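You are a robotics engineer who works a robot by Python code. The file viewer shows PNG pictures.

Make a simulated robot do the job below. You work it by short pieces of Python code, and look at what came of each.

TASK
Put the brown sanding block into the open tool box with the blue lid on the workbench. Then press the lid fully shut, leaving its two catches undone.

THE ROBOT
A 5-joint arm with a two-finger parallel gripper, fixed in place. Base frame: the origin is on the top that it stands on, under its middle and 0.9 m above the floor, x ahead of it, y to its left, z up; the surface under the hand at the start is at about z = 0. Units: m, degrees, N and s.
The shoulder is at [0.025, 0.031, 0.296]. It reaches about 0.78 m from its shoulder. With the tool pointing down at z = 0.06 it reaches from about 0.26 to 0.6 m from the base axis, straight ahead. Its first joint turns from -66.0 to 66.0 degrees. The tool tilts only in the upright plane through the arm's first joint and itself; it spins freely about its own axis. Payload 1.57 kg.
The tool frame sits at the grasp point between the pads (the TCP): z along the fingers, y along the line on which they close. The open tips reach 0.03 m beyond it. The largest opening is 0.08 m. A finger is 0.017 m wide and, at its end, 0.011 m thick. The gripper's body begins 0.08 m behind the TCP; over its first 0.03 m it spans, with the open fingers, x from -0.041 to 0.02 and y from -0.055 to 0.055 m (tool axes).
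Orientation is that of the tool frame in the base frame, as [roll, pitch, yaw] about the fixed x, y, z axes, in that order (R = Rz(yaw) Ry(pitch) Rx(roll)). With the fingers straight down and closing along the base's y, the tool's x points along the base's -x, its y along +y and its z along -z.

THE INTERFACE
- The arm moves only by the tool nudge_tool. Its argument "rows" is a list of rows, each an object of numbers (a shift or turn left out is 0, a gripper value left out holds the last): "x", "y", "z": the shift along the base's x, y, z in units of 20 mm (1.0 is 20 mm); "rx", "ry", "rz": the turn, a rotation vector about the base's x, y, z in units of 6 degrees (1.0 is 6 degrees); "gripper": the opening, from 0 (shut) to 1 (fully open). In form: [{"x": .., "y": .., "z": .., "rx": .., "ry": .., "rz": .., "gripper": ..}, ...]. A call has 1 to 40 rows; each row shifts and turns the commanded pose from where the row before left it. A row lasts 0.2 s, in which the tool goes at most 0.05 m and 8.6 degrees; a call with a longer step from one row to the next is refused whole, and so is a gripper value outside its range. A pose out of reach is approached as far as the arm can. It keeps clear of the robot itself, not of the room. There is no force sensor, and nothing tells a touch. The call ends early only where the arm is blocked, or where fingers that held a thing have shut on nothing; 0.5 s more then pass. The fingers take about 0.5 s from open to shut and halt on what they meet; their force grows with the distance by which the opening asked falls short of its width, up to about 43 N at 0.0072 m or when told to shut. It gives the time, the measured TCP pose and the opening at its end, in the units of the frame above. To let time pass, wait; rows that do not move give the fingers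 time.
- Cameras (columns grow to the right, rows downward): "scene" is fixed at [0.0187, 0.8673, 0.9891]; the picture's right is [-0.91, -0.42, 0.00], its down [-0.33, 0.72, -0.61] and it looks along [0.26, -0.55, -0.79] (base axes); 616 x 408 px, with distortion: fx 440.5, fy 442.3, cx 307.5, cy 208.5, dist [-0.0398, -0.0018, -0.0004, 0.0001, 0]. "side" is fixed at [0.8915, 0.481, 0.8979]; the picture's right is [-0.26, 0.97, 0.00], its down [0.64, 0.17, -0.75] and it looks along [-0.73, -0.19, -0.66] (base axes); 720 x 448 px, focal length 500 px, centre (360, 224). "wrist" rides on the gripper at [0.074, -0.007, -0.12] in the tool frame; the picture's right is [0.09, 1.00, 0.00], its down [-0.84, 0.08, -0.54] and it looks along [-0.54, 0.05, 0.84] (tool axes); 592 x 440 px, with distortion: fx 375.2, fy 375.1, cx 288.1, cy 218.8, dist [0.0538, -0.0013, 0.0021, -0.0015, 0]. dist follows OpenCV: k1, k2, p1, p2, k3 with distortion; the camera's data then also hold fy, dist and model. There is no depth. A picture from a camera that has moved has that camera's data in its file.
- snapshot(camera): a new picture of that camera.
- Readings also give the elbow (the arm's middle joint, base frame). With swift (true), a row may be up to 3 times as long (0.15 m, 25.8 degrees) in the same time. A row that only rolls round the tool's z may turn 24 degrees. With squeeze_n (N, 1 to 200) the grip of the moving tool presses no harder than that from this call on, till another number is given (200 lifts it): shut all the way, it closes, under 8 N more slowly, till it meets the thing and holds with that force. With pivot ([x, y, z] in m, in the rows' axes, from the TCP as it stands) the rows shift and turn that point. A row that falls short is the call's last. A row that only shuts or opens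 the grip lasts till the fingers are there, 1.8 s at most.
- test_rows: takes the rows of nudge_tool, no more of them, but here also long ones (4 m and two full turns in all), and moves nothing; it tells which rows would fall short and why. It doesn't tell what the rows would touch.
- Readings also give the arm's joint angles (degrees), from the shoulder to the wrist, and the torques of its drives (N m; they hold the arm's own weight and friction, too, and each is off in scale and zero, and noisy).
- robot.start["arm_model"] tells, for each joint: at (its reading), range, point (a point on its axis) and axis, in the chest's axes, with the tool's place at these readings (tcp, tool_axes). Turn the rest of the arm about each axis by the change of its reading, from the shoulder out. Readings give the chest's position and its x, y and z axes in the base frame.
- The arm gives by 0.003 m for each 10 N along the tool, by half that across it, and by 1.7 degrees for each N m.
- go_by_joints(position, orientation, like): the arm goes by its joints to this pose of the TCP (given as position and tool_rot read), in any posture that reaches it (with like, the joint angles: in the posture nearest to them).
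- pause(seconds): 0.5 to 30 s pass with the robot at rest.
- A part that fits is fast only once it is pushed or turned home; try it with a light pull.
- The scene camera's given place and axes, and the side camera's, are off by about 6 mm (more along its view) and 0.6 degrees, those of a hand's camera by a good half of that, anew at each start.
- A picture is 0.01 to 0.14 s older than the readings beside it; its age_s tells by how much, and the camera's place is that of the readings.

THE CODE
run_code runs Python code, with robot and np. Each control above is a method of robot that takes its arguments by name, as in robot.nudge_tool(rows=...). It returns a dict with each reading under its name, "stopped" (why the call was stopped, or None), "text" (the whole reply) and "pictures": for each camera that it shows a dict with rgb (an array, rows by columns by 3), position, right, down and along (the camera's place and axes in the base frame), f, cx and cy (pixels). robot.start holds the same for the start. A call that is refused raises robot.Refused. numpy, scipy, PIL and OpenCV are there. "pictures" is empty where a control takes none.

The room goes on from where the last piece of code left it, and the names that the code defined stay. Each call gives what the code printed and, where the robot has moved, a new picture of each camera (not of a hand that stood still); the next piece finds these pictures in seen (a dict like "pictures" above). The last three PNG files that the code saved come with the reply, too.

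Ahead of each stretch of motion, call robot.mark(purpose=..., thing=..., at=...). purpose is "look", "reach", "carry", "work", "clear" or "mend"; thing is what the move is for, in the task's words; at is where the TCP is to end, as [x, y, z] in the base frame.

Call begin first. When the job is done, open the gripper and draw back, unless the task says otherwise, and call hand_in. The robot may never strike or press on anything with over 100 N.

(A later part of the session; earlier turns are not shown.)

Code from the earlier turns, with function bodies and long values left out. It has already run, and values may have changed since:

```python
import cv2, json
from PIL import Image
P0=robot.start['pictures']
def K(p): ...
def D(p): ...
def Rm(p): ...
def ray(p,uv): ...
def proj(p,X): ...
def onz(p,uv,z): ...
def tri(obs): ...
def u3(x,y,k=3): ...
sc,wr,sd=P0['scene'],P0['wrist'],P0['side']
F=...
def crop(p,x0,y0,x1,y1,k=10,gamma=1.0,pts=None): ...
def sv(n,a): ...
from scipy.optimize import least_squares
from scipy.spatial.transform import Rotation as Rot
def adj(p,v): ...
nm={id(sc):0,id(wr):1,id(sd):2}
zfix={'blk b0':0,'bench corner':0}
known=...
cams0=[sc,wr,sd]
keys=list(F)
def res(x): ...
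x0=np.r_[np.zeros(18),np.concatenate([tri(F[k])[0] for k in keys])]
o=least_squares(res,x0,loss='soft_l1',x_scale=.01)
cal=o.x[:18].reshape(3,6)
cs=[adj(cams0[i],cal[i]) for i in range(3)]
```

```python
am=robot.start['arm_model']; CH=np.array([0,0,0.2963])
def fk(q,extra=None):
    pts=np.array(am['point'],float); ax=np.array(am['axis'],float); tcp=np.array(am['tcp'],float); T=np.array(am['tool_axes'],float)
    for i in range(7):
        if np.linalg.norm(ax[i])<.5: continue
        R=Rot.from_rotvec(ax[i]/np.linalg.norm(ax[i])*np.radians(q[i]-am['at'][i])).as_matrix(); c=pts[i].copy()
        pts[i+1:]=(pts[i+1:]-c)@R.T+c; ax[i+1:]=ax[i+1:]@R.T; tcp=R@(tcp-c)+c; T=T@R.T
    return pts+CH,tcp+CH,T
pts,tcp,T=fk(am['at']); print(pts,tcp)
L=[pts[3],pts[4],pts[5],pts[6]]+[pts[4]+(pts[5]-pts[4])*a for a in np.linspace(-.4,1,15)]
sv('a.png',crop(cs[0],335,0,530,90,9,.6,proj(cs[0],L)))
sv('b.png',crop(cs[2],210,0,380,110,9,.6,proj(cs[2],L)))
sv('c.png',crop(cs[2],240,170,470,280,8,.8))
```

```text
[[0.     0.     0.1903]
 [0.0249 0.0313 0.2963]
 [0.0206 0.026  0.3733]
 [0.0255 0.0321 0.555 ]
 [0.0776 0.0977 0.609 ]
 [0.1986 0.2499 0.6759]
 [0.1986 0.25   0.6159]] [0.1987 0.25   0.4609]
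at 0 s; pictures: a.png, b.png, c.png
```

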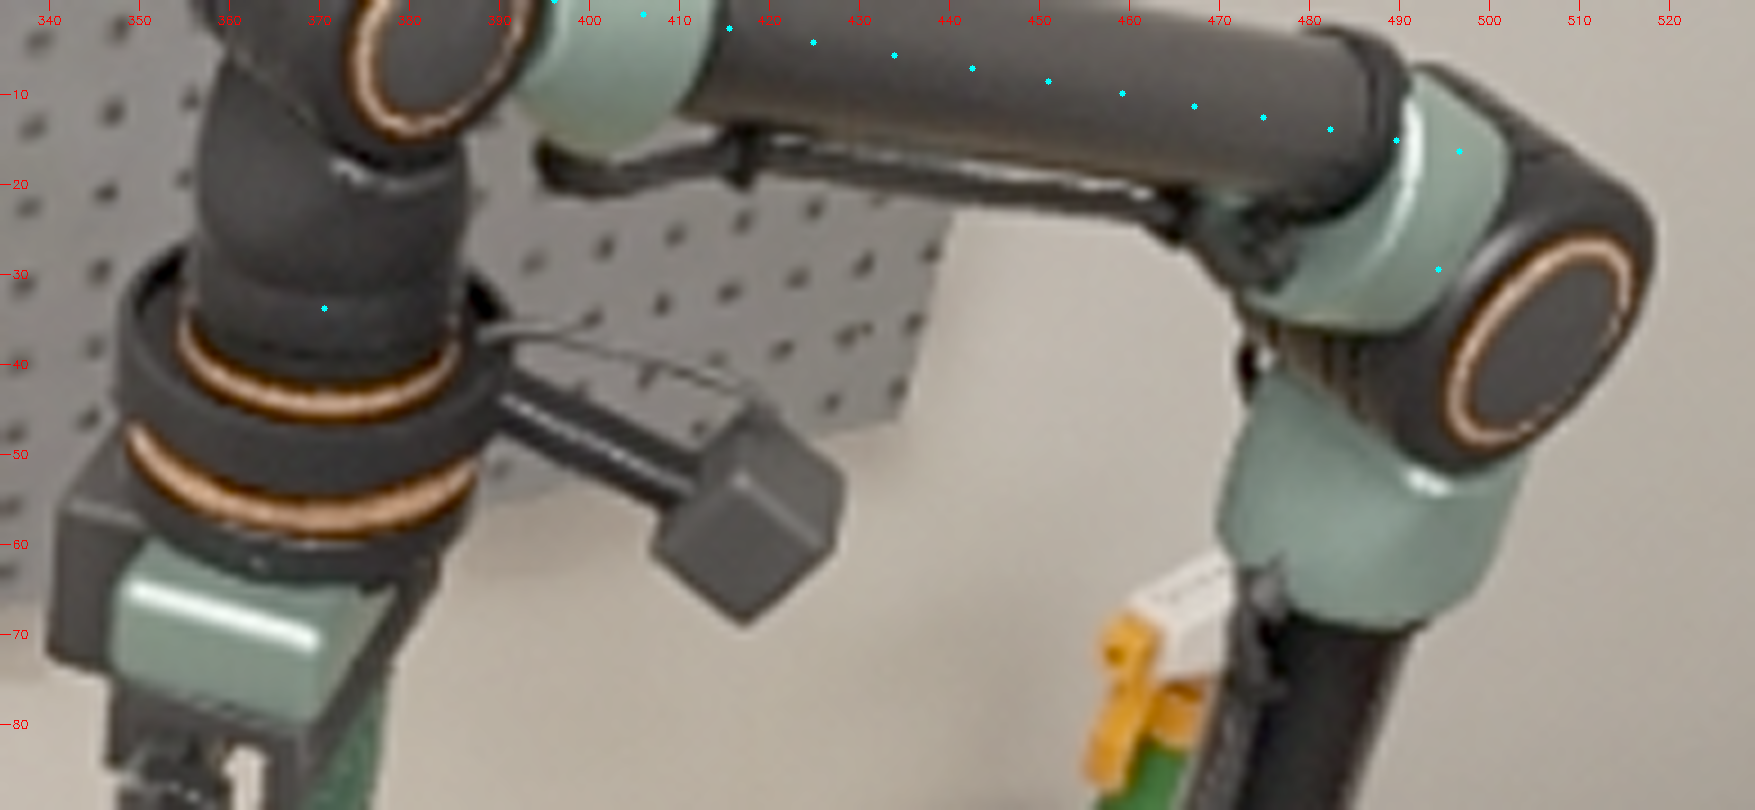

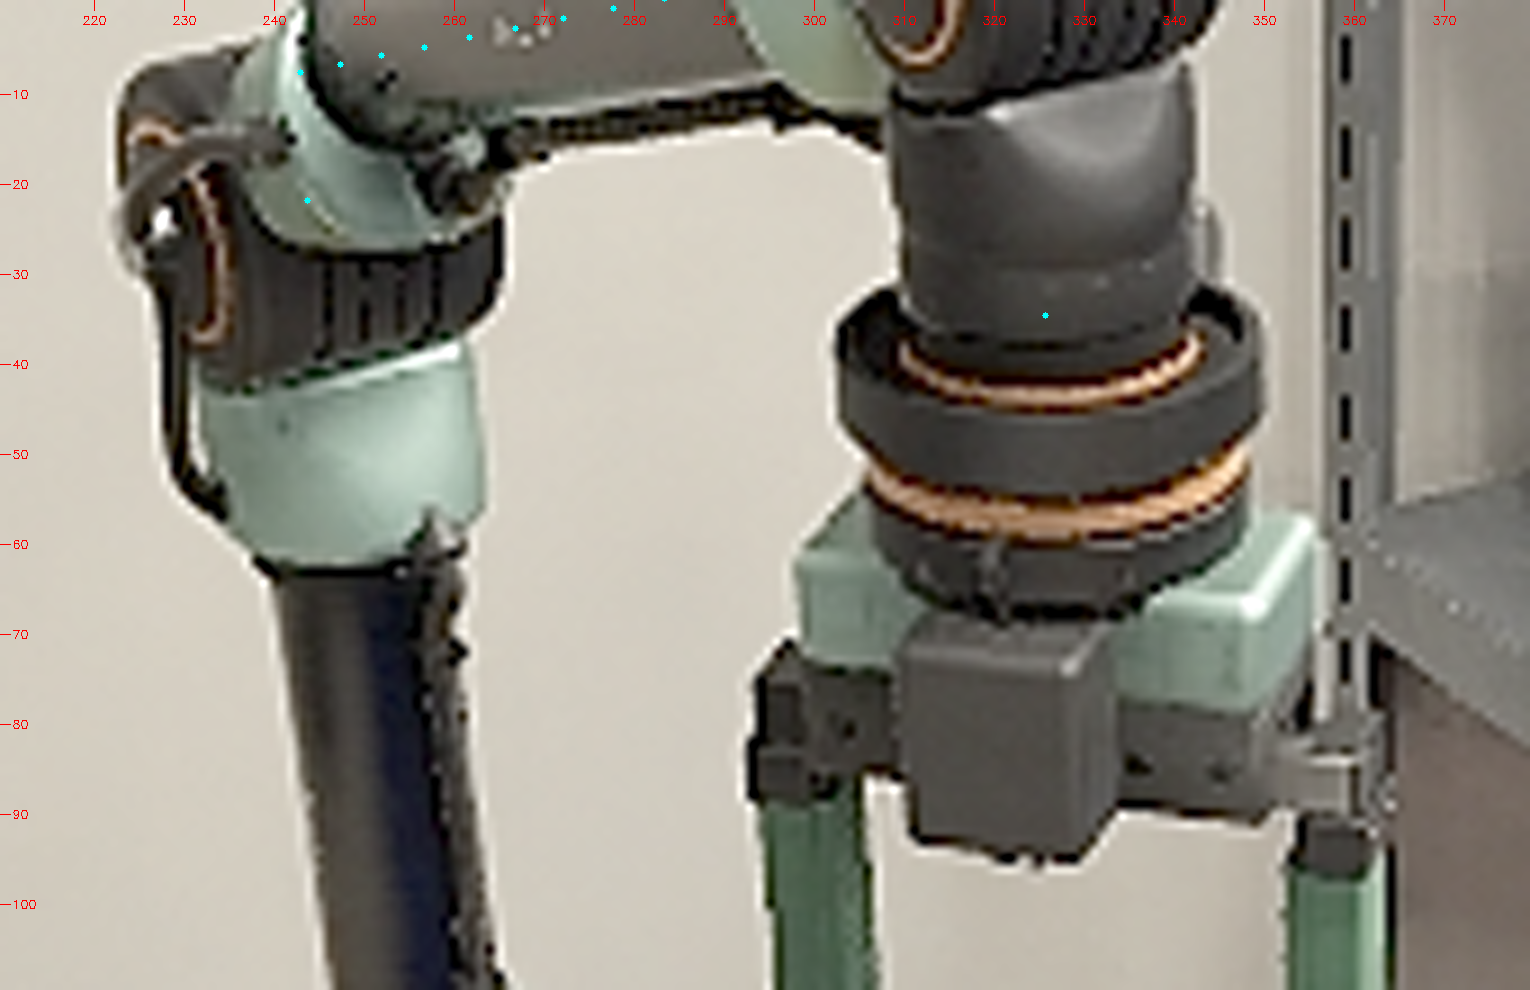

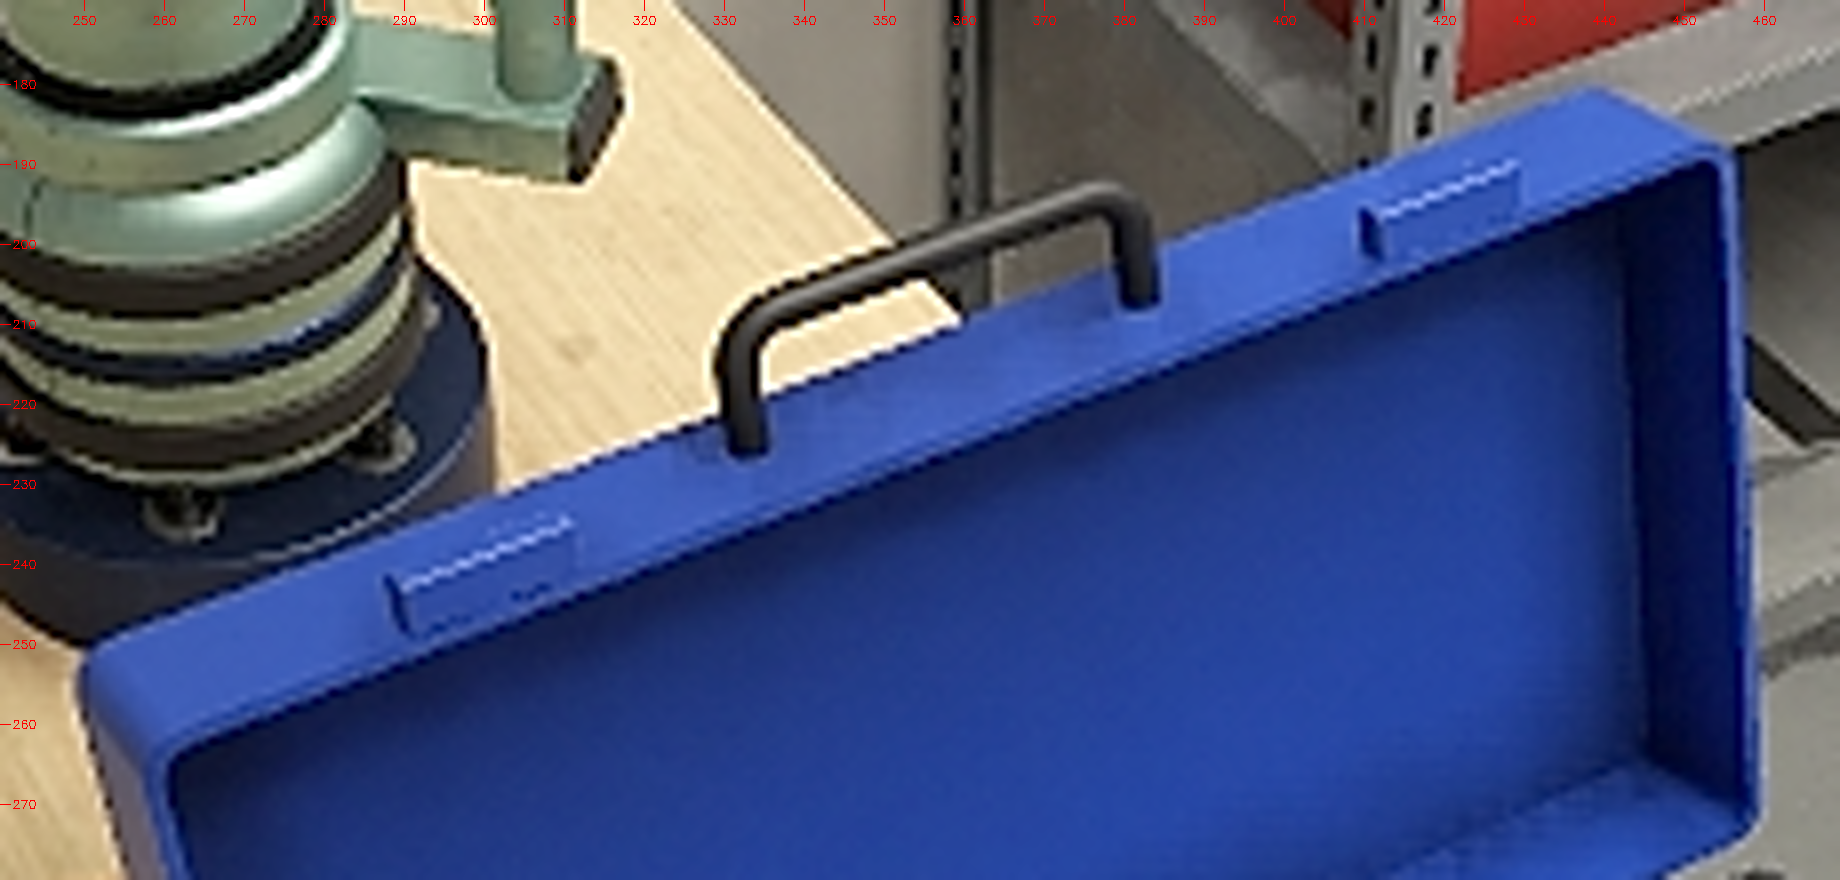

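```python
SC,WR,SD=cs
fdir=np.array([1,1,0])/2**.5; hdir=np.array([-1,1,0])/2**.5; Z=np.array([0,0,1.])
def st(X): X=np.array(X); return np.stack([X@fdir,X@hdir,X@Z],-1)
def xyz(s,t,z): return s*fdir+t*hdir+z*Z
for k in keys: print(k,st(tri([(cs[nm[id(p)]],uv) for p,uv in F[k]])[0]))
G={'keep1 -t top':[(SD,(289.5,243)),(WR,u3(716,836))],'keep1 +t top':[(SD,(311,234.6)),(WR,u3(819,765))],
'keep2 -t top':[(SD,(411.7,197)),(WR,u3(1537,288))],'keep2 +t top':[(SD,(429.5,190.3)),(WR,u3(1738,155))],
'handle -t':[(SD,(333,209.5)),(WR,u3(915,611)),(SC,u3(962,468))],'handle +t':[(SD,(378.5,194.5)),(WR,u3(1262,368)),(SC,u3(1013,560))],
'floor front +t':[(WR,u3(1588,385)),(SC,u3(700,1050))],
'floor front -t':[(WR,u3(987,764)),(SC,u3(603,692))],
'floor hinge -t':[(SD,u3(903,1180)),(SC,u3(803,637))]}
for k,v in G.items(): X,e=tri(v); print(k,st(X),e)
for z in (0.002,.005,.01): print(st(onz(SD,u3(1361,950),z)),st(onz(SC,u3(803,637),z)),st(onz(WR,u3(1588,385),z)),st(onz(WR,u3(987,764),z)))
sv('a.png',crop(SC,160,170,390,380,6,.5))
sv('b.png',crop(SD,270,260,550,448,6,.5))
```

```text
rim hinge -y [ 0.4713 -0.1469  0.1209]
rim hinge +y [0.4712 0.2481 0.118 ]
rim front +y [0.6643 0.2485 0.1186]
rim front -y [ 0.6653 -0.1481  0.1185]
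lid lip top -y [ 0.4109 -0.1469  0.3161]
lid top top -y [ 0.3676 -0.1466  0.305 ]
lid lip top +y [0.4114 0.2496 0.3143]
lid top top +y [0.3681 0.2478 0.3049]
lid lip bot -y [ 0.4599 -0.1473  0.1255]
lid lip bot +y [0.4618 0.2486 0.1288]
blk a [ 0.1609 -0.1275  0.0257]
blk b [ 0.183  -0.0668  0.0229]
blk c [ 0.2642 -0.1635  0.0262]
knob [ 0.2306 -0.2486  0.0291]
handle base -y [ 0.3866 -0.0008  0.3134]
handle base +y [0.3862 0.0997 0.3131]
blk b0 [ 0.1832 -0.0696  0.0008]
bench corner [-0.3174  0.2522 -0.0019]
keep1 -t top [ 0.4054 -0.09    0.3306] [array([-0.,  0.]), array([ 0.1, -0. ])]
keep1 +t top [ 0.4049 -0.0507  0.3303] [array([0.2, 0. ]), array([-0.3,  0.1])]
keep2 -t top [0.4057 0.151  0.3292] [array([0.1, 0. ]), array([-0.2,  0. ])]
keep2 +t top [0.4058 0.1903 0.3291] [array([-0.1,  0.1]), array([ 0.4, -0.1])]
handle -t [0.3794 0.0048 0.34  ] [array([0.3, 1.2]), array([1.7, 0.2]), array([ 0.9, -1. ])]
handle +t [0.3798 0.0965 0.3396] [array([ 0.2, -0.2]), array([-1.5,  2.7]), array([0.6, 0.5])]
floor front +t [0.6517 0.2266 0.029 ] [array([-2.3,  8.5]), array([4.9, 2.7])]
floor front -t [ 0.6643 -0.146   0.0013] [array([-0.1,  0.2]), array([0.1, 0.1])]
floor hinge -t [ 0.4784 -0.133   0.0164] [array([-0.7, -0.7]), array([-0.4,  0.5])]
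[0.4752 0.2424 0.002 ] [ 0.4745 -0.1451  0.002 ] [0.6594 0.2413 0.002 ] [ 0.6634 -0.1452  0.002 ]
[0.4769 0.2406 0.005 ] [ 0.475  -0.1428  0.005 ] [0.6574 0.2404 0.005 ] [ 0.6613 -0.144   0.005 ]
[0.4796 0.2377 0.01  ] [ 0.4757 -0.1391  0.01  ] [0.6539 0.2391 0.01  ] [ 0.6578 -0.142   0.01  ]
at 0 s; pictures: a.png, b.png
```

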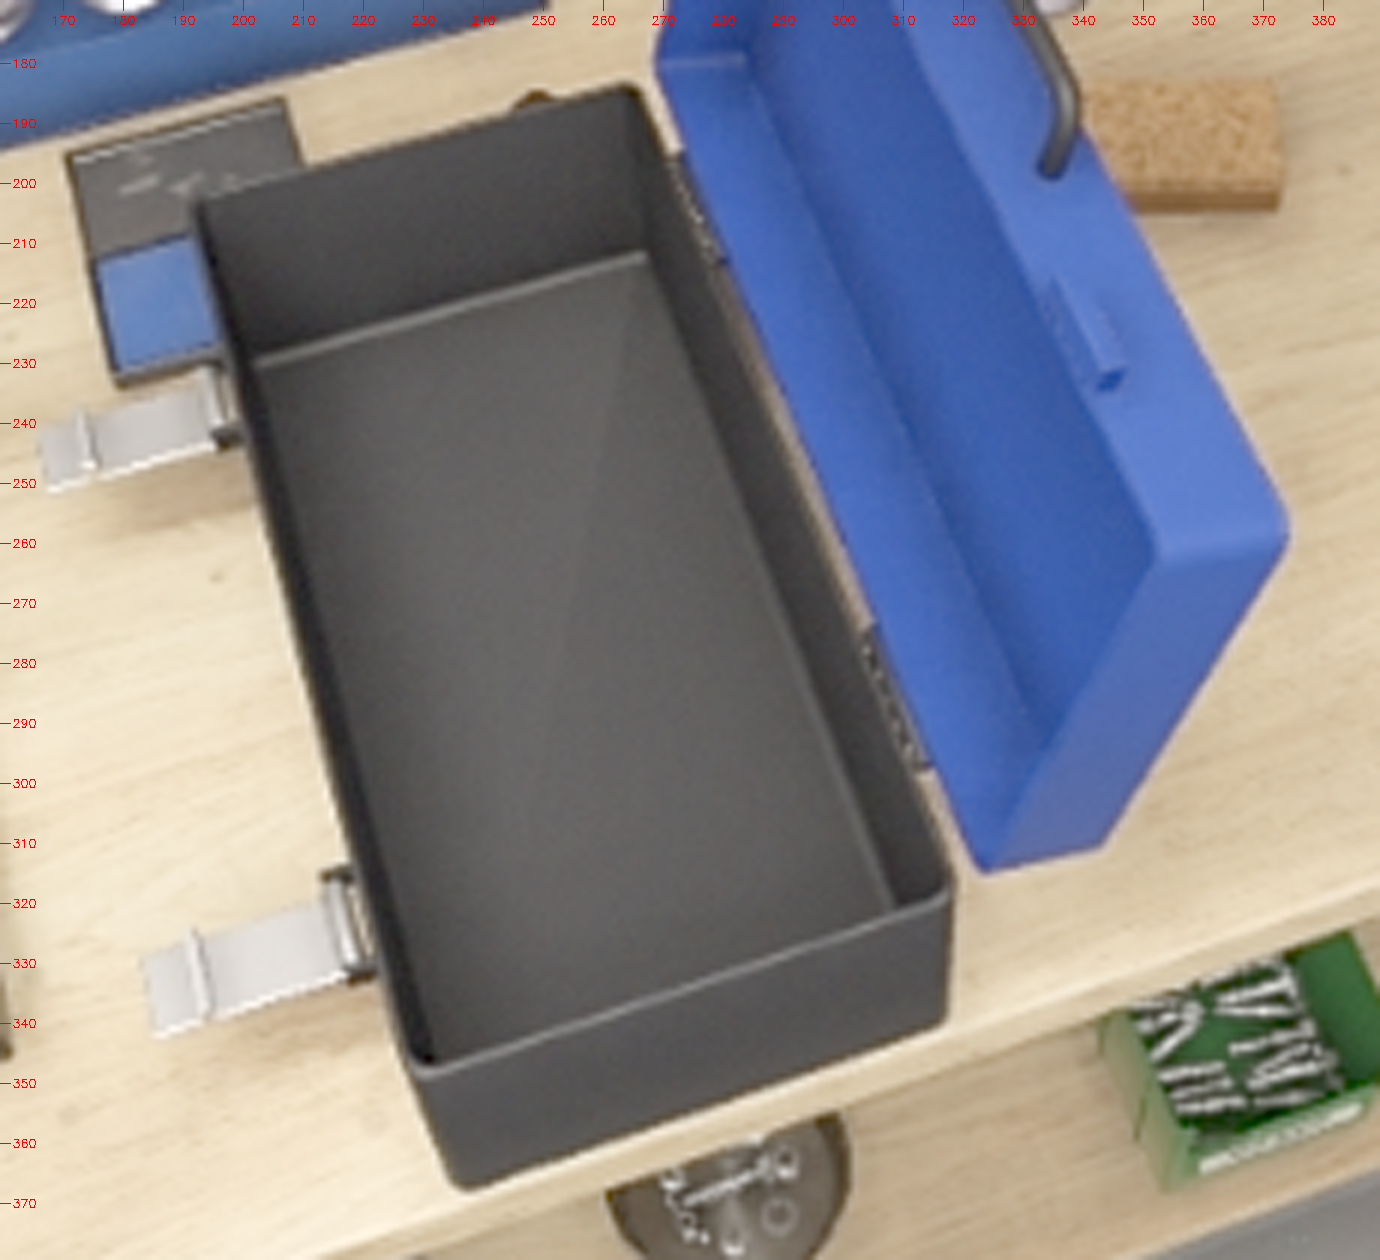

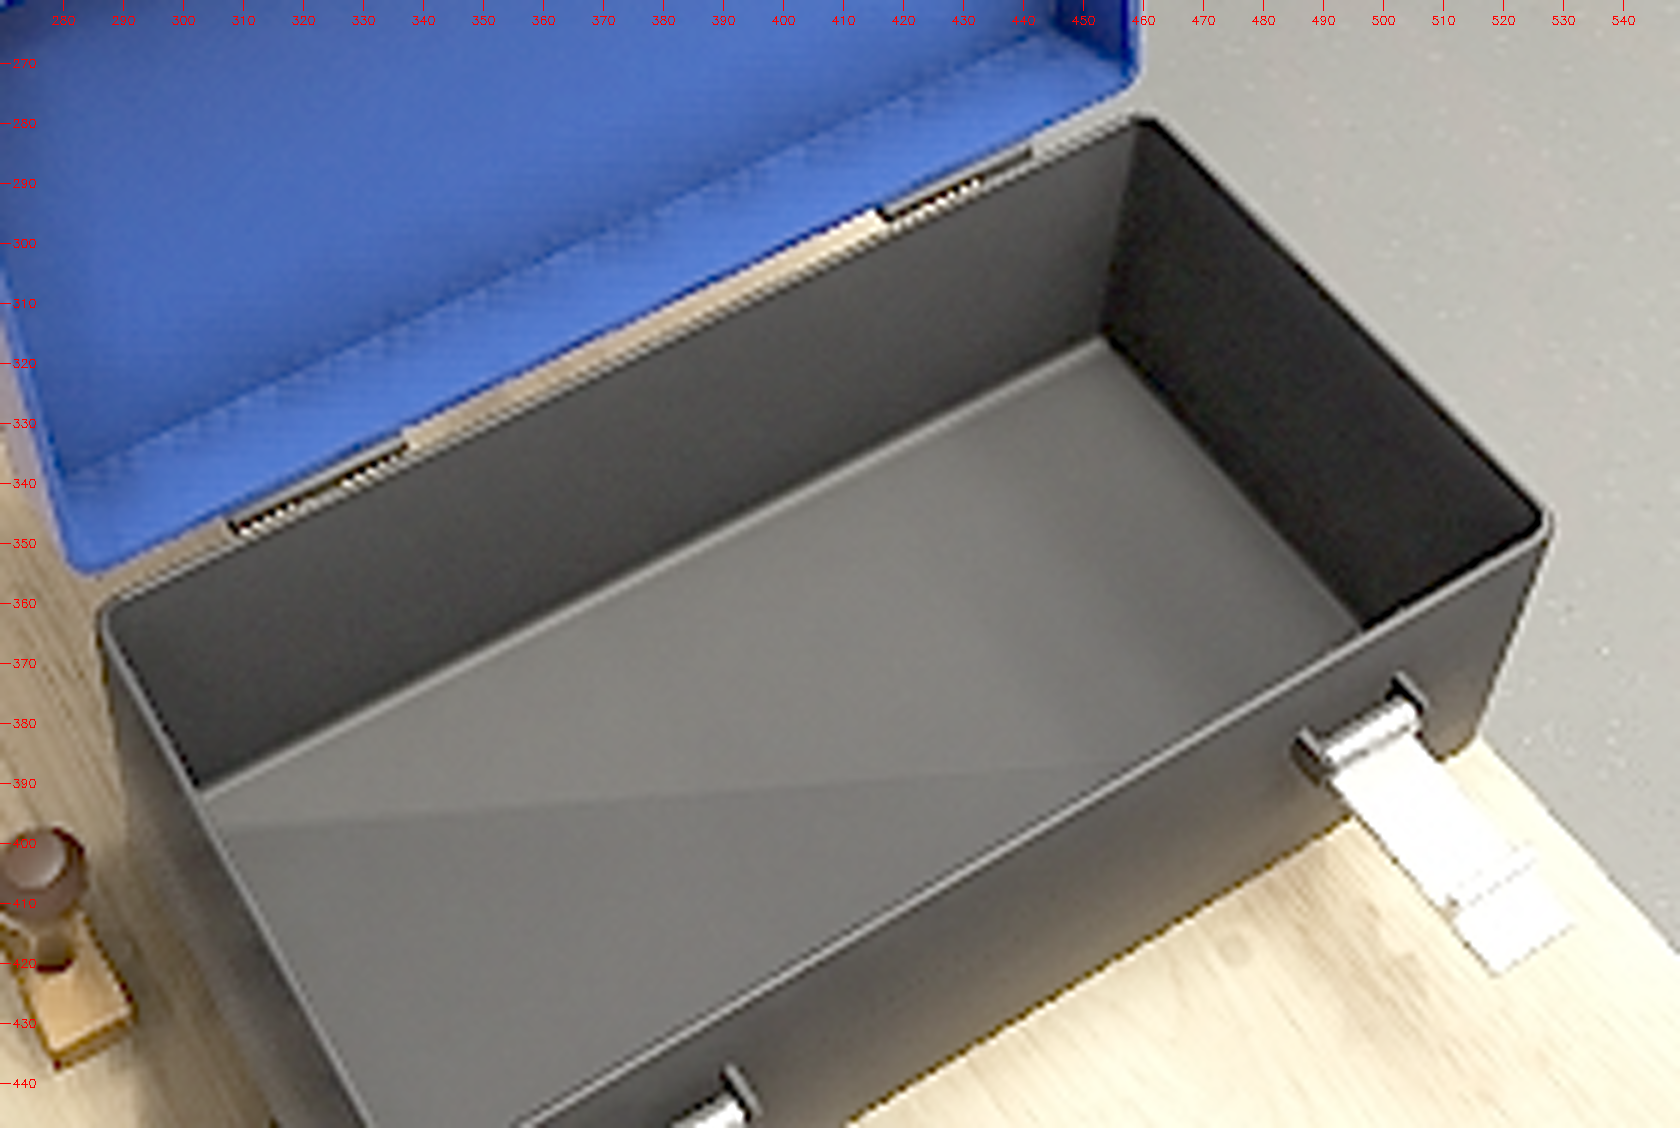

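```python
from scipy.spatial import cKDTree
HS,HZ=0.463,0.120
def lidpt(a,b,t,th):
    c,s_=np.cos(np.radians(th)),np.sin(np.radians(th)); return xyz(HS+a*c-b*s_,t,HZ+a*s_+b*c)
def grid(a,b,t,d=.004):
    f=lambda r:np.linspace(r[0],r[1],max(1,int(round((r[1]-r[0])/d))+1))
    return np.array(np.meshgrid(f(a),f(b),f(t))).reshape(3,-1).T
LID=np.vstack([grid((.205,.205),(0,.045),(-.15,.25)),grid((.005,.205),(.045,.045),(-.15,.25)),grid((.005,.205),(0,.045),(-.15,-.15)),grid((.005,.205),(0,.045),(.25,.25)),grid((.005,.005),(0,.045),(-.15,.25)),
 grid((.205,.218),(.005,.011),(-.09,-.05),.002),grid((.205,.218),(.005,.011),(.15,.19),.002),grid((.205,.232),(.024,.032),(-.004,.104),.002),grid((.232,.239),(.025,.031),(.004,.096),.002)])
def lidcloud(th):
    c,s_=np.cos(np.radians(th)),np.sin(np.radians(th)); a,b,t=LID.T
    return np.outer(HS+a*c-b*s_,fdir)+np.outer(t,hdir)+np.outer(HZ+a*s_+b*c,Z)
for a,b in[(.205,0),(.205,.045),(.217,.005),(.234,.028)]: print(st(lidpt(a,b,0,104)))
rz=lambda p:np.array([np.hypot(p[0],p[1]),p[2]])
S_,E_,M_,W_=[rz(pts[i]) for i in(1,3,4,5)]; L1=np.linalg.norm(E_-S_);L2=np.linalg.norm(W_-E_);L3=.215
ang=lambda v:np.degrees(np.arctan2(v[0],v[1]))
o1=ang(E_-S_)-am['at'][1]; o2=ang(W_-E_)-am['at'][1]-am['at'][3]; print(L1,L2,o1,o2)
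def ik(X,tilt):
    # tilt>0: fingers lean outward
    az=np.arctan2(X[1],X[0]); W=rz(X)-L3*np.array([np.sin(np.radians(tilt)),-np.cos(np.radians(tilt))]); d=np.linalg.norm(W-S_)
    if d>L1+L2: return None
    a1=ang(W-S_)-np.degrees(np.arccos((L1**2+d*d-L2**2)/(2*L1*d))); E=S_+L1*np.array([np.sin(np.radians(a1)),np.cos(np.radians(a1))])
    q2=a1-o1; q4=ang(W-E)-o2-q2; q6=180-tilt-q2-q4
    return np.array([-np.degrees(az),q2,0,q4,0,q6,0])
def fore(q):
    p,_,_=fk(q); return np.array([p[4]+(p[5]-p[4])*a for a in np.linspace(-.4,1,90)])
tree=cKDTree(lidcloud(104))
for tipz in(.008,.012,.016,.02,.03,.04):
    out=[]
    for az in np.arange(30,64,.5):
      for r in np.arange(.52,.63,.01):
        for tilt in(-5,0,5,10):
            X=np.array([r*np.cos(np.radians(az)),r*np.sin(np.radians(az)),tipz+.03*np.cos(np.radians(tilt))]); 
            if abs(az-41)>3 and az%2: continue
            q=ik(X,tilt)
            if q is None: continue
            out.append((tree.query(fore(q))[0].min(),az,r,tilt))
    out.sort(reverse=True); print(tipz,np.array(out[:3]))
print(ik(np.array([.24,.076,.04]),0))
```

```text
[0.4134 0.     0.3189]
[0.3697 0.     0.308 ]
[0.4057 0.     0.3293]
[ 0.3792 -0.      0.3403]
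0.2587019312015401 0.30334346783710314 5.28138687224665 -4.518070030894151
0.008 [[ 0.0161 43.5     0.54    0.    ]
 [ 0.0161 44.      0.54    0.    ]
 [ 0.016  43.      0.54    0.    ]]
0.012 [[ 0.0185 43.5     0.54    0.    ]
 [ 0.0184 43.      0.54    0.    ]
 [ 0.0183 42.5     0.54    0.    ]]
0.016 [[ 0.0209 43.5     0.54    0.    ]
 [ 0.0208 43.      0.54    0.    ]
 [ 0.0207 42.5     0.54    0.    ]]
0.02 [[ 0.0232 43.      0.54    0.    ]
 [ 0.0231 43.5     0.54    0.    ]
 [ 0.0231 42.5     0.54    0.    ]]
0.03 [[ 0.0292 43.      0.54    0.    ]
 [ 0.0291 42.5     0.55    0.    ]
 [ 0.0291 42.5     0.54    0.    ]]
0.04 [[ 0.0353 42.5     0.54    0.    ]
 [ 0.0352 42.      0.55    0.    ]
 [ 0.0352 42.      0.54    0.    ]]
[-17.5713  16.8357   0.     145.5369   0.      17.6274   0.    ]
at 0 s; pictures: none, as the robot has not moved
```

```python
print('mast head',st(tri([(SC,u3(1305,555)),(SD,u3(1388,155))])[0]),'plate',st(tri([(SC,u3(1335,775)),(SD,u3(1408,310))])[0]))
# cable: back-project onto the arm plane
n=np.array([-0.7829,0.6222,0]); fa=(pts[5]-pts[4])/np.linalg.norm(pts[5]-pts[4]); fu=np.cross(fa,n)
for p,uv in[(SC,(400,19)),(SC,(417,17)),(SC,(440,19.5)),(SC,(460,22)),(SD,(275,13.5)),(SD,(295,11))]:
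    o_,d=ray(p,uv); X=o_-d*(o_@n)/(d@n); print('cable',(X-pts[5])@fa,(X-pts[5])@fu)
def Rtool(X,tilt,yaw):
    az=np.arctan2(X[1],X[0]); t=np.radians(tilt); z=np.array([np.sin(t)*np.cos(az),np.sin(t)*np.sin(az),-np.cos(t)])
    y=np.array([-np.sin(np.radians(yaw)),np.cos(np.radians(yaw)),0]); y-=z*(y@z); y/=np.linalg.norm(y)
    return np.array([np.cross(y,z),y,z]).T
def spheres(X,R,op,tilt):
    L=[]
    for sg in(-1,1):
        for z in np.arange(-.08,.025,.008): L.append((0,sg*(op/2+.007),z,.011))
    for y in np.arange(-.04,.041,.02):
        for z in(-.09,-.11): L.append((0,y,z,.026))
    L+=[(-.025,0,-.095,.026),(0,0,-.14,.038),(0,0,-.16,.038),(0,0,-.19,.03),(.08,-.007,-.128,.024),(0,0,-.215,.045)]
    L=np.array(L); C=L[:,:3]@R.T+X; r=L[:,3]
    q=ik(X,tilt); f_=fore(q)
    return np.vstack([C,f_]),np.r_[r,np.full(len(f_),.02)],q
def clear(path,th=104):
    tr=cKDTree(lidcloud(th)); out=[]
    for X,tilt,yaw,op in path:
        C,r,q=spheres(X,Rtool(X,tilt,yaw),op,tilt); d=tr.query(C)[0]-r; out.append((round(d.min(),3),int(d.argmin())))
    return out
from scipy.interpolate import PchipInterpolator
def spline(wps,ts,n):
    A=np.array([np.r_[w[0],w[1:]] for w in wps]); f=PchipInterpolator(ts,A); u=np.arange(1,n+1)/n
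    e=.5*u+.5*(3*u*u-2*u**3); V=f(ts[0]+e*(ts[-1]-ts[0])); return [(v[:3],v[3],v[4],v[5]) for v in V]
cmd=dict(X=np.array(robot.start['position']),R=Rot.from_euler('xyz',robot.start['tool_rot'],degrees=True).as_matrix())
def torows(path,grip=True):
    X0,R0=cmd['X'],cmd['R']; rows=[]
    for X,tilt,yaw,op in path:
        R=Rtool(X,tilt,yaw); d=(X-X0)/.02; w=Rot.from_matrix(R@R0.T).as_rotvec(degrees=True)/6
        r=dict(zip(('x','y','z','rx','ry','rz'),map(float,np.r_[d,w])))
        if grip: r['gripper']=float(np.clip(op/.08,0,1))
        rows.append(r); X0,R0=X,R
    return rows,X0,R0
def mx(rows): return max(np.linalg.norm([r['x'],r['y'],r['z']]) for r in rows)*.02,max(np.linalg.norm([r['rx'],r['ry'],r['rz']]) for r in rows)*6
def go(path,grip=True,**kw):
    rows,X,R=torows(path,grip); r=robot.nudge_tool(rows=rows,**kw); cmd.update(X=X,R=R); print(r['text'],r['stopped'],'\naim',X,'stz',st(r['position'])); return r
bc=np.array([.2397,.076,0]); byaw=24.4; bu=np.array([np.cos(np.radians(byaw)),np.sin(np.radians(byaw)),0])
GT=-18
tip=bc+.036*bu+.010*Z; zt=Rtool(tip,GT,byaw)[:,2]; Xg=tip-.03*zt; Xpre=Xg+np.array([0,0,.06])
p1=spline([(cmd['X'],0,0,.08),(np.array([.262,.125,.30]),-6,18,.08),(Xpre,GT,byaw,.08)],[0,.5,1],14)
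rows,_,_=torows(p1); print(Xg,mx(rows),clear(p1+[(Xg,GT,byaw,.08)])); print(robot.test_rows(rows=torows(p1+[(Xg,GT,byaw,.08)])[0])['text'])
```

```text
mast head [0.3306 0.2921 0.5416] plate [0.3118 0.3442 0.4214]
cable -0.0655271047606226 -0.02823445859925462
cable -0.0988796608922499 -0.021492674680627478
cable -0.1520215567183733 -0.020231555864677692
cable -0.20216252666559545 -0.019532727576993997
cable -0.1647259795685834 -0.018342849157379333
cable -0.09466927466338375 -0.019326515827238103
[0.2813 0.0938 0.0385] (np.float64(0.035314553620079), np.float64(3.1587745623964762)) [(np.float64(0.075), 27), (np.float64(0.063), 27), (np.float64(0.054), 27), (np.float64(0.051), 27), (np.float64(0.058), 27), (np.float64(0.06), 26), (np.float64(0.063), 22), (np.float64(0.056), 38), (np.float64(0.04), 38), (np.float64(0.039), 38), (np.float64(0.035), 40), (np.float64(0.023), 43), (np.float64(0.007), 43), (np.float64(0.002), 43), (np.float64(0.016), 43)]
every row is in reach
at 0 s; pictures: scene, wrist, side
```

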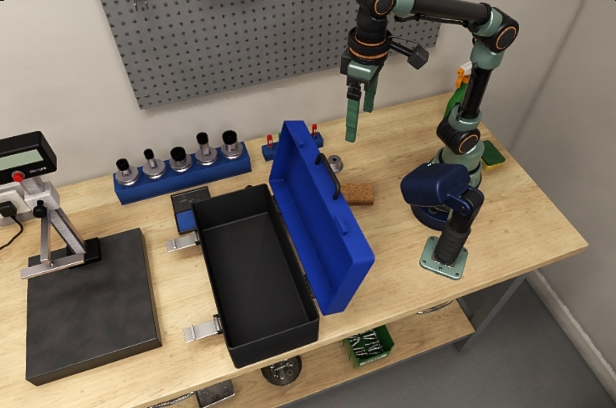

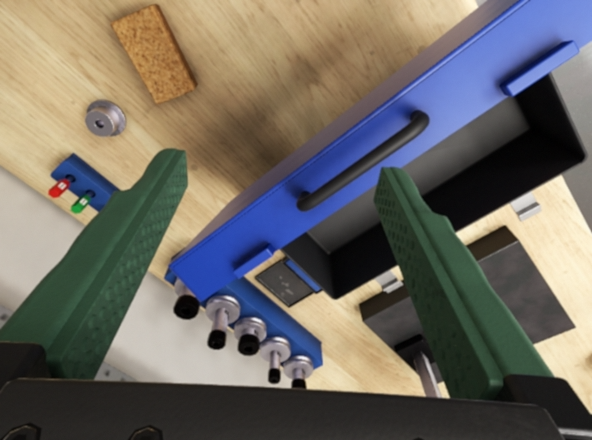

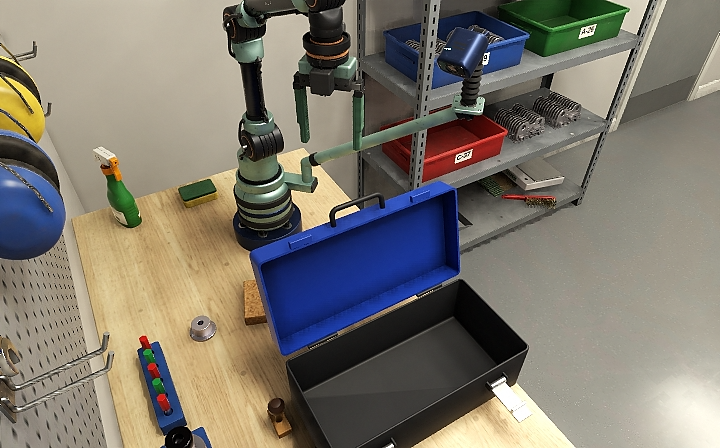

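```python
GT=-14
tip=bc+.035*bu+.010*Z; zt=Rtool(tip,GT,byaw)[:,2]; Xg=tip-.03*zt; Xpre=Xg+.045*Z-.008*bu
p1=spline([(cmd['X'],0,0,.08),(np.array([.255,.125,.29]),-4,18,.08),(Xpre,GT+1,byaw,.08)],[0,.5,1],14)
cl=clear(p1+[(Xg,GT,byaw,.08)]); print(Xg,[float(c[0]) for c in cl])
t=robot.test_rows(rows=torows(p1+[(Xg,GT,byaw,.08)])[0])['text']; print(t)
if min(c[0] for c in cl)>.025 and 'every row' in t:
    robot.mark(purpose='reach',thing='brown sanding block',at=Xg.tolist())
    r=go(p1)
    W=adj(r['pictures']['wrist'],cal[1]) if 'wrist' in r['pictures'] else adj(robot.snapshot(camera='wrist')['pictures']['wrist'],cal[1])
    B=np.array([onz(cs[1],uv,.025) for uv in[(109.8,22.7),(154.5,3.3),(194.5,89),(155.7,104.3)]])
    sv('a.png',crop(W,140,0,440,260,5,1,proj(W,B)))
```

```text
[0.2785 0.0928 0.0391] [0.074, 0.062, 0.052, 0.051, 0.058, 0.063, 0.067, 0.059, 0.05, 0.055, 0.052, 0.039, 0.03, 0.028, 0.029]
every row is in reach
time_s: 3.3
position: [0.2709, 0.0877, 0.0845]
tool_rot: [178.6, -12.6, -155.8]
opening: 0.08
joint angles: [-18.2, 18.8, 0.0, 127.7, 0.0, 46.3, -5.8]
joint torques: [-0.23, -5.46, 0.03, -2.02, 0.04, 0.14, 0.05]
elbow: [0.1397, 0.0445, 0.5304]
joints allow a turn about the tool's z of: [170.0, -160.0]
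chest position: [-0.0, -0.001, 0.2963]
chest axes: [[1.0, 0.0, 0.0], [0.0, 1.0, 0.0], [0.0, 0.0, 1.0]] None 
aim [0.2712 0.0894 0.0841] stz [ 0.2536 -0.1295  0.0845]
at 3 s; pictures: scene, wrist, side, a.png
```

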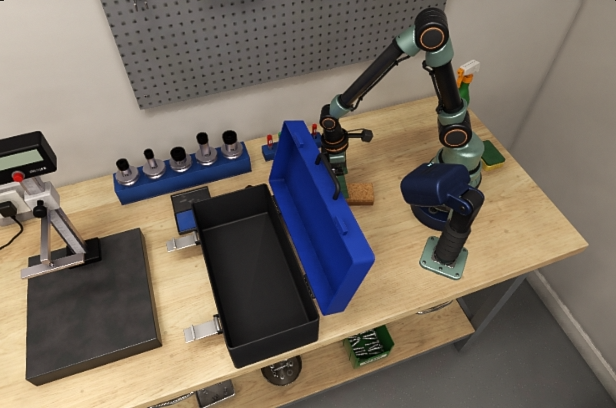

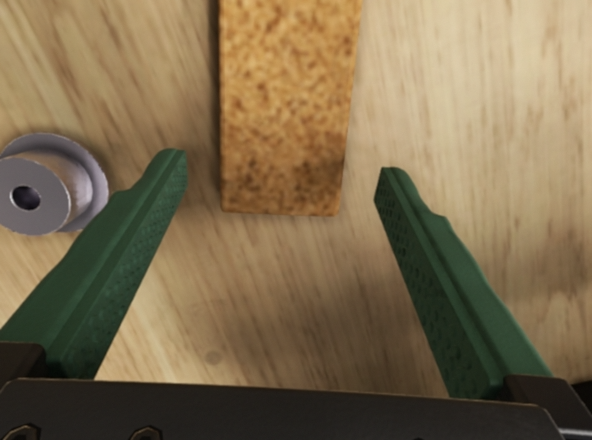

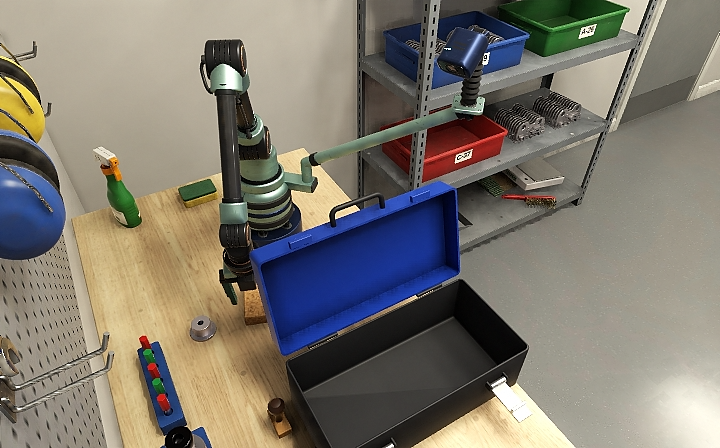

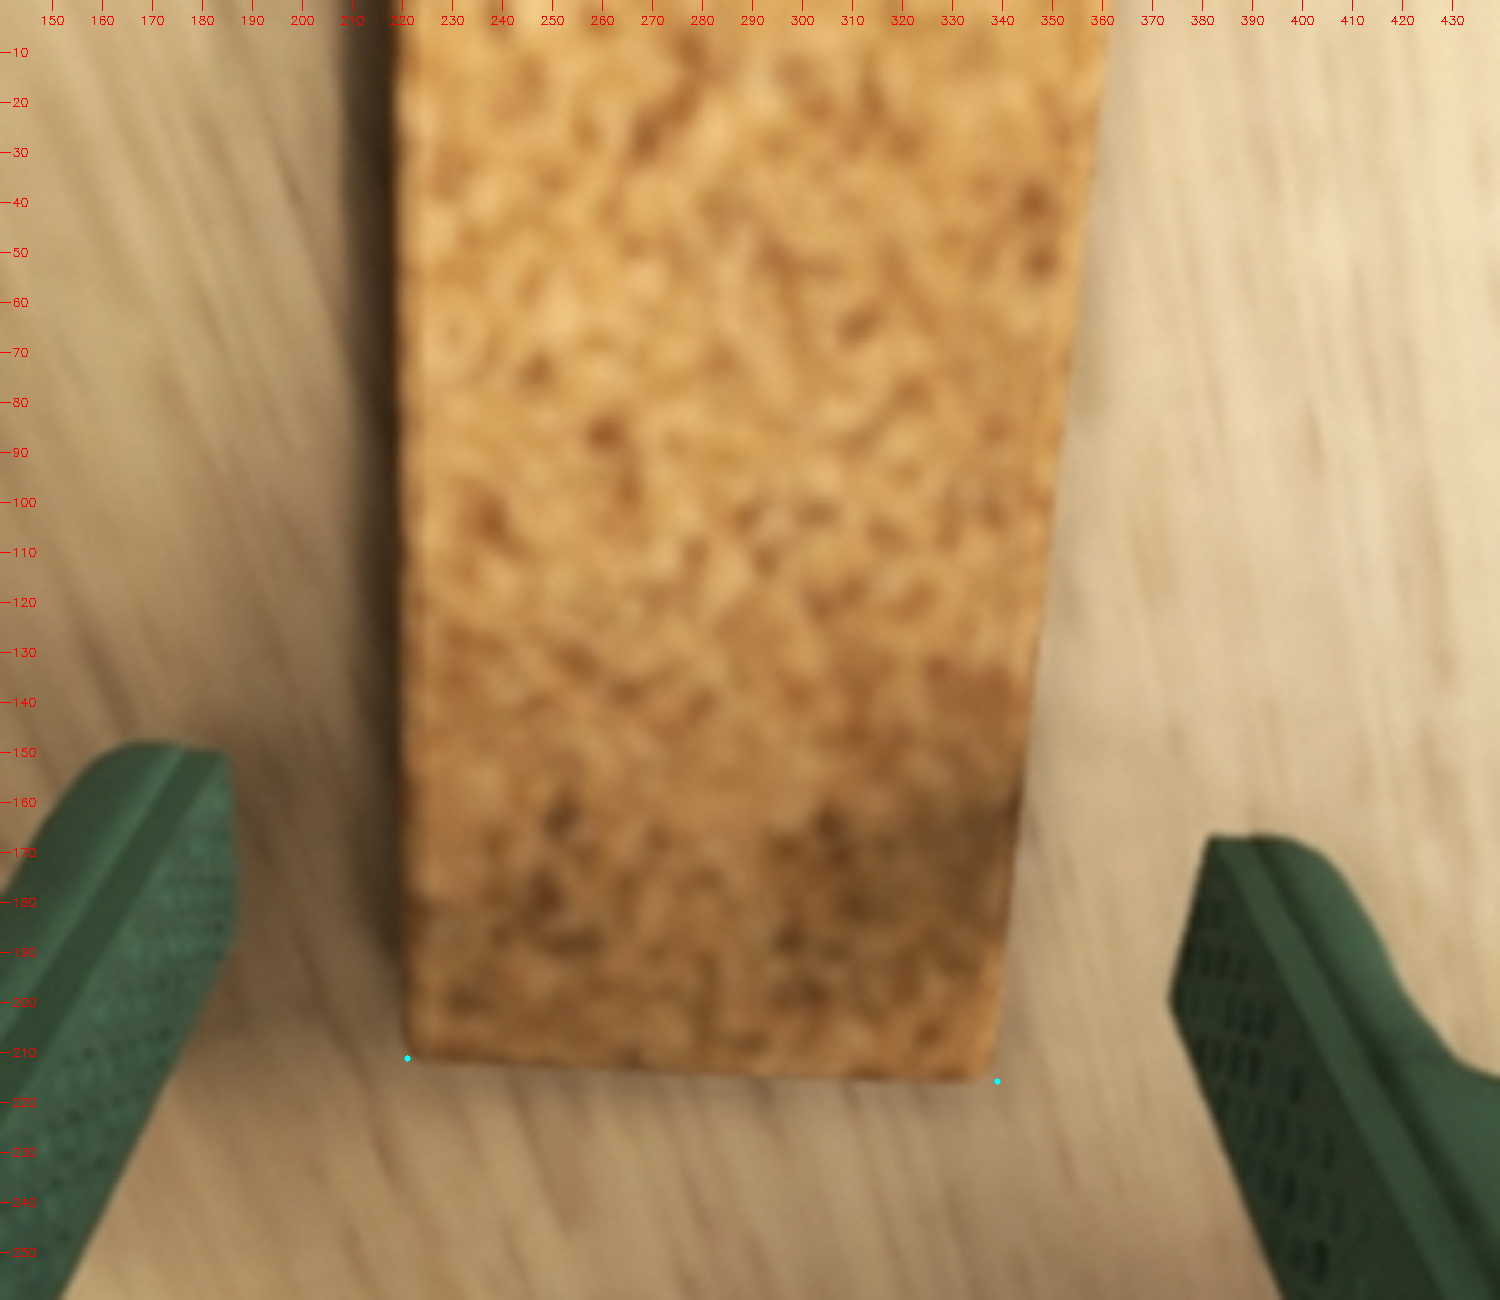

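```python
Xg=Xg+np.array([-.0003,.0008,-.0005])
p=spline([(Xpre,GT+1,byaw,.08),(Xg,GT,byaw,.08)],[0,1],4)+[(Xg,GT,byaw,.08),(Xg,GT,byaw,0)]
r=go(p,squeeze_n=25)
```

```text
time_s: 5.7
position: [0.2777, 0.094, 0.0387]
tool_rot: [178.7, -13.8, -155.8]
opening: 0.0616
joint angles: [-18.5, 29.8, 0.0, 123.9, 0.0, 40.2, -5.5]
joint torques: [0.34, -5.72, -0.02, -1.81, 0.04, 0.26, -0.02]
elbow: [0.1768, 0.0608, 0.505]
joints allow a turn about the tool's z of: [170.0, -160.0]
chest position: [-0.0, -0.001, 0.2963]
chest axes: [[1.0, 0.0, 0.0], [0.0, 1.0, 0.0], [0.0, 0.0, 1.0]] None 
aim [0.2782 0.0936 0.0386] stz [ 0.2628 -0.1299  0.0387]
at 6 s; pictures: scene, wrist, side
```

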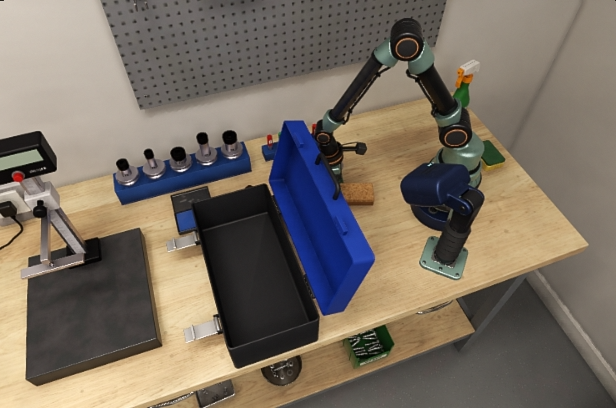

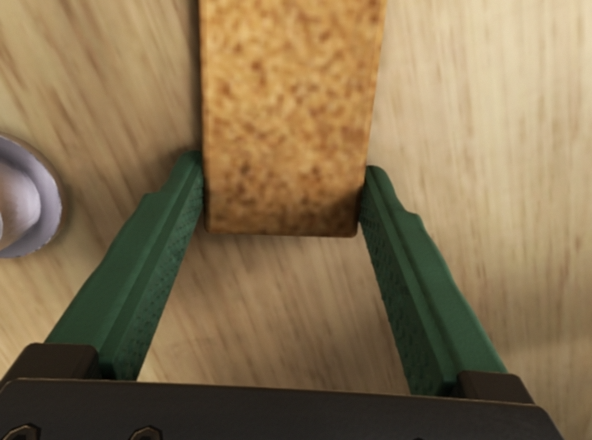

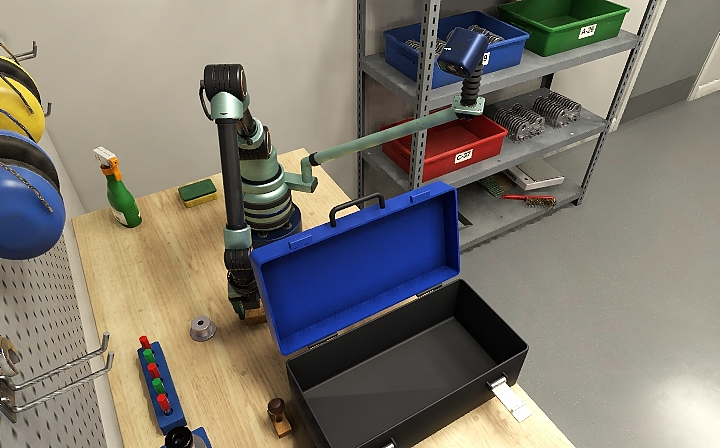

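```python
wg=seen['wrist']['rgb'].copy()
Rg=Rot.from_euler('xyz',r['tool_rot'],degrees=True).as_matrix(); bv=np.cross(Z,bu)
BL=np.array([bc+a*bu+b*bv+c*Z for a in np.linspace(-.0545,.0545,9) for b in np.linspace(-.0315,.0315,5) for c in(0,.025)]); BLt=(BL-np.array(r['position']))@Rg
g=np.vstack([grid((.470,.470),(-.15,.25),(0,.12)),grid((.666,.666),(-.15,.25),(0,.12)),grid((.47,.666),(-.148,-.148),(0,.12)),grid((.47,.666),(.248,.248),(0,.12))])
BOX=np.outer(g[:,0],fdir)+np.outer(g[:,1],hdir)+np.outer(g[:,2],Z)
def show(path,th=104,block=False):
    tr=cKDTree(np.vstack([lidcloud(th),BOX]))
    for X,tilt,yaw,op in path:
        R=Rtool(X,tilt,yaw)
        if ik(X,tilt) is None: print(st(X),'OUT'); continue
        C,r_,q=spheres(X,R,op,tilt); d=tr.query(C)[0]-r_; b=BLt@R.T+X
        print(st(X),'tilt %.1f yaw %.0f q4 %.0f q6 %.0f arm %.3f (%d)'%(tilt,yaw,q[3],q[5],d.min(),d.argmin()),'blk %.3f low %.4f'%(tr.query(b)[0].min(),b[:,2].min()) if block else '')
PS,PT=.548,-.033
p2=spline([(Xg,GT,byaw,.062),(xyz(.258,-.130,.13),-9,20,.062),(xyz(.275,-.130,.32),0,-15,.062),(xyz(.325,-.12,.408),4,-35,.062),(xyz(.40,-.10,.425),9,-45,.062),(xyz(.48,-.075,.405),12,-45,.062),(xyz(.535,-.045,.31),8,-45,.062),(xyz(PS,PT,.20),2,-45,.062),(xyz(PS,PT,.10),0,-45,.062)],[0,.10,.28,.38,.46,.545,.655,.765,.875],28)
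show(p2,block=True); rows=torows(p2,False)[0]; print(mx(rows),robot.test_rows(rows=rows)['text'])
show([(xyz(PS,PT,z),0,-45,.062) for z in(.07,.066,.062,.058)],block=True)
```

```text
[ 0.2613 -0.1304  0.0536] tilt -13.1 yaw 24 q4 125 q6 42 arm 0.029 (43) blk 0.153 low 0.0137
[ 0.2598 -0.1303  0.0717] tilt -12.1 yaw 24 q4 127 q6 44 arm 0.029 (43) blk 0.146 low 0.0300
[ 0.2587 -0.1301  0.0929] tilt -11.0 yaw 22 q4 128 q6 46 arm 0.030 (43) blk 0.140 low 0.0492
[ 0.2581 -0.13    0.1172] tilt -9.7 yaw 21 q4 129 q6 50 arm 0.037 (43) blk 0.134 low 0.0712
[ 0.2581 -0.13    0.1449] tilt -8.2 yaw 19 q4 129 q6 54 arm 0.053 (43) blk 0.126 low 0.0964
[ 0.2593 -0.1301  0.1767] tilt -6.7 yaw 14 q4 128 q6 59 arm 0.056 (37) blk 0.115 low 0.1254
[ 0.2616 -0.1301  0.212 ] tilt -5.0 yaw 8 q4 126 q6 65 arm 0.051 (37) blk 0.103 low 0.1577
[ 0.2651 -0.1302  0.2493] tilt -3.3 yaw 0 q4 122 q6 71 arm 0.052 (36) blk 0.088 low 0.1922
[ 0.2698 -0.1301  0.2872] tilt -1.5 yaw -8 q4 117 q6 77 arm 0.058 (21) blk 0.073 low 0.2276
[ 0.2757 -0.13    0.3237] tilt 0.2 yaw -16 q4 111 q6 83 arm 0.050 (26) blk 0.060 low 0.2622
[ 0.2894 -0.1277  0.3629] tilt 1.6 yaw -24 q4 102 q6 89 arm 0.043 (27) blk 0.048 low 0.3005
[ 0.3117 -0.123   0.3974] tilt 3.1 yaw -32 q4 92 q6 93 arm 0.059 (27) blk 0.053 low 0.3336
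[ 0.3393 -0.1166  0.414 ] tilt 5.1 yaw -38 q4 85 q6 94 arm 0.060 (27) blk 0.033 low 0.3484
[ 0.3776 -0.1063  0.4232] tilt 7.7 yaw -44 q4 77 q6 94 arm 0.066 (27) blk 0.029 low 0.3563
[ 0.4163 -0.0954  0.424 ] tilt 9.8 yaw -45 q4 69 q6 93 arm 0.057 (13) blk 0.021 low 0.3561
[ 0.4557 -0.0841  0.4152] tilt 11.5 yaw -45 q4 63 q6 91 arm 0.046 (13) blk 0.035 low 0.3468
[ 0.4856 -0.0723  0.4013] tilt 12.0 yaw -45 q4 57 q6 89 arm 0.051 (13) blk 0.053 low 0.3332
[ 0.509  -0.0607  0.3736] tilt 11.0 yaw -45 q4 55 q6 88 arm 0.056 (13) blk 0.071 low 0.3065
[ 0.527  -0.0506  0.337 ] tilt 9.3 yaw -45 q4 54 q6 85 arm 0.066 (10) blk 0.083 low 0.2712
[ 0.5365 -0.0436  0.3022] tilt 7.6 yaw -45 q4 55 q6 82 arm 0.071 (6) blk 0.097 low 0.2375
[ 0.5422 -0.0384  0.2684] tilt 5.6 yaw -45 q4 56 q6 80 arm 0.062 (28) blk 0.096 low 0.2050
[ 0.5463 -0.0346  0.2352] tilt 3.6 yaw -45 q4 56 q6 78 arm 0.061 (28) blk 0.070 low 0.1730
[ 0.548  -0.033   0.2048] tilt 2.2 yaw -45 q4 57 q6 76 arm 0.061 (13) blk 0.052 low 0.1435
[ 0.548 -0.033  0.178] tilt 1.4 yaw -45 q4 58 q6 73 arm 0.041 (13) blk 0.046 low 0.1173
[ 0.548  -0.033   0.1541] tilt 0.7 yaw -45 q4 59 q6 70 arm 0.030 (13) blk 0.045 low 0.0931
[ 0.548  -0.033   0.1331] tilt 0.3 yaw -45 q4 59 q6 68 arm 0.029 (12) blk 0.044 low 0.0719
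[ 0.548 -0.033  0.115] tilt 0.1 yaw -45 q4 60 q6 66 arm 0.029 (10) blk 0.044 low 0.0538
[ 0.548 -0.033  0.1  ] tilt 0.0 yaw -45 q4 60 q6 65 arm 0.029 (8) blk 0.044 low 0.0387
(np.float64(0.042062049482873023), np.float64(8.520150395631228)) every row is in reach
[ 0.548 -0.033  0.07 ] tilt 0.0 yaw -45 q4 60 q6 61 arm 0.015 (91) blk 0.044 low 0.0087
[ 0.548 -0.033  0.066] tilt 0.0 yaw -45 q4 60 q6 61 arm 0.013 (91) blk 0.044 low 0.0047
[ 0.548 -0.033  0.062] tilt 0.0 yaw -45 q4 60 q6 60 arm 0.010 (90) blk 0.044 low 0.0007
[ 0.548 -0.033  0.058] tilt 0.0 yaw -45 q4 60 q6 60 arm 0.008 (90) blk 0.044 low -0.0033
at 6 s; pictures: scene, wrist, side
```

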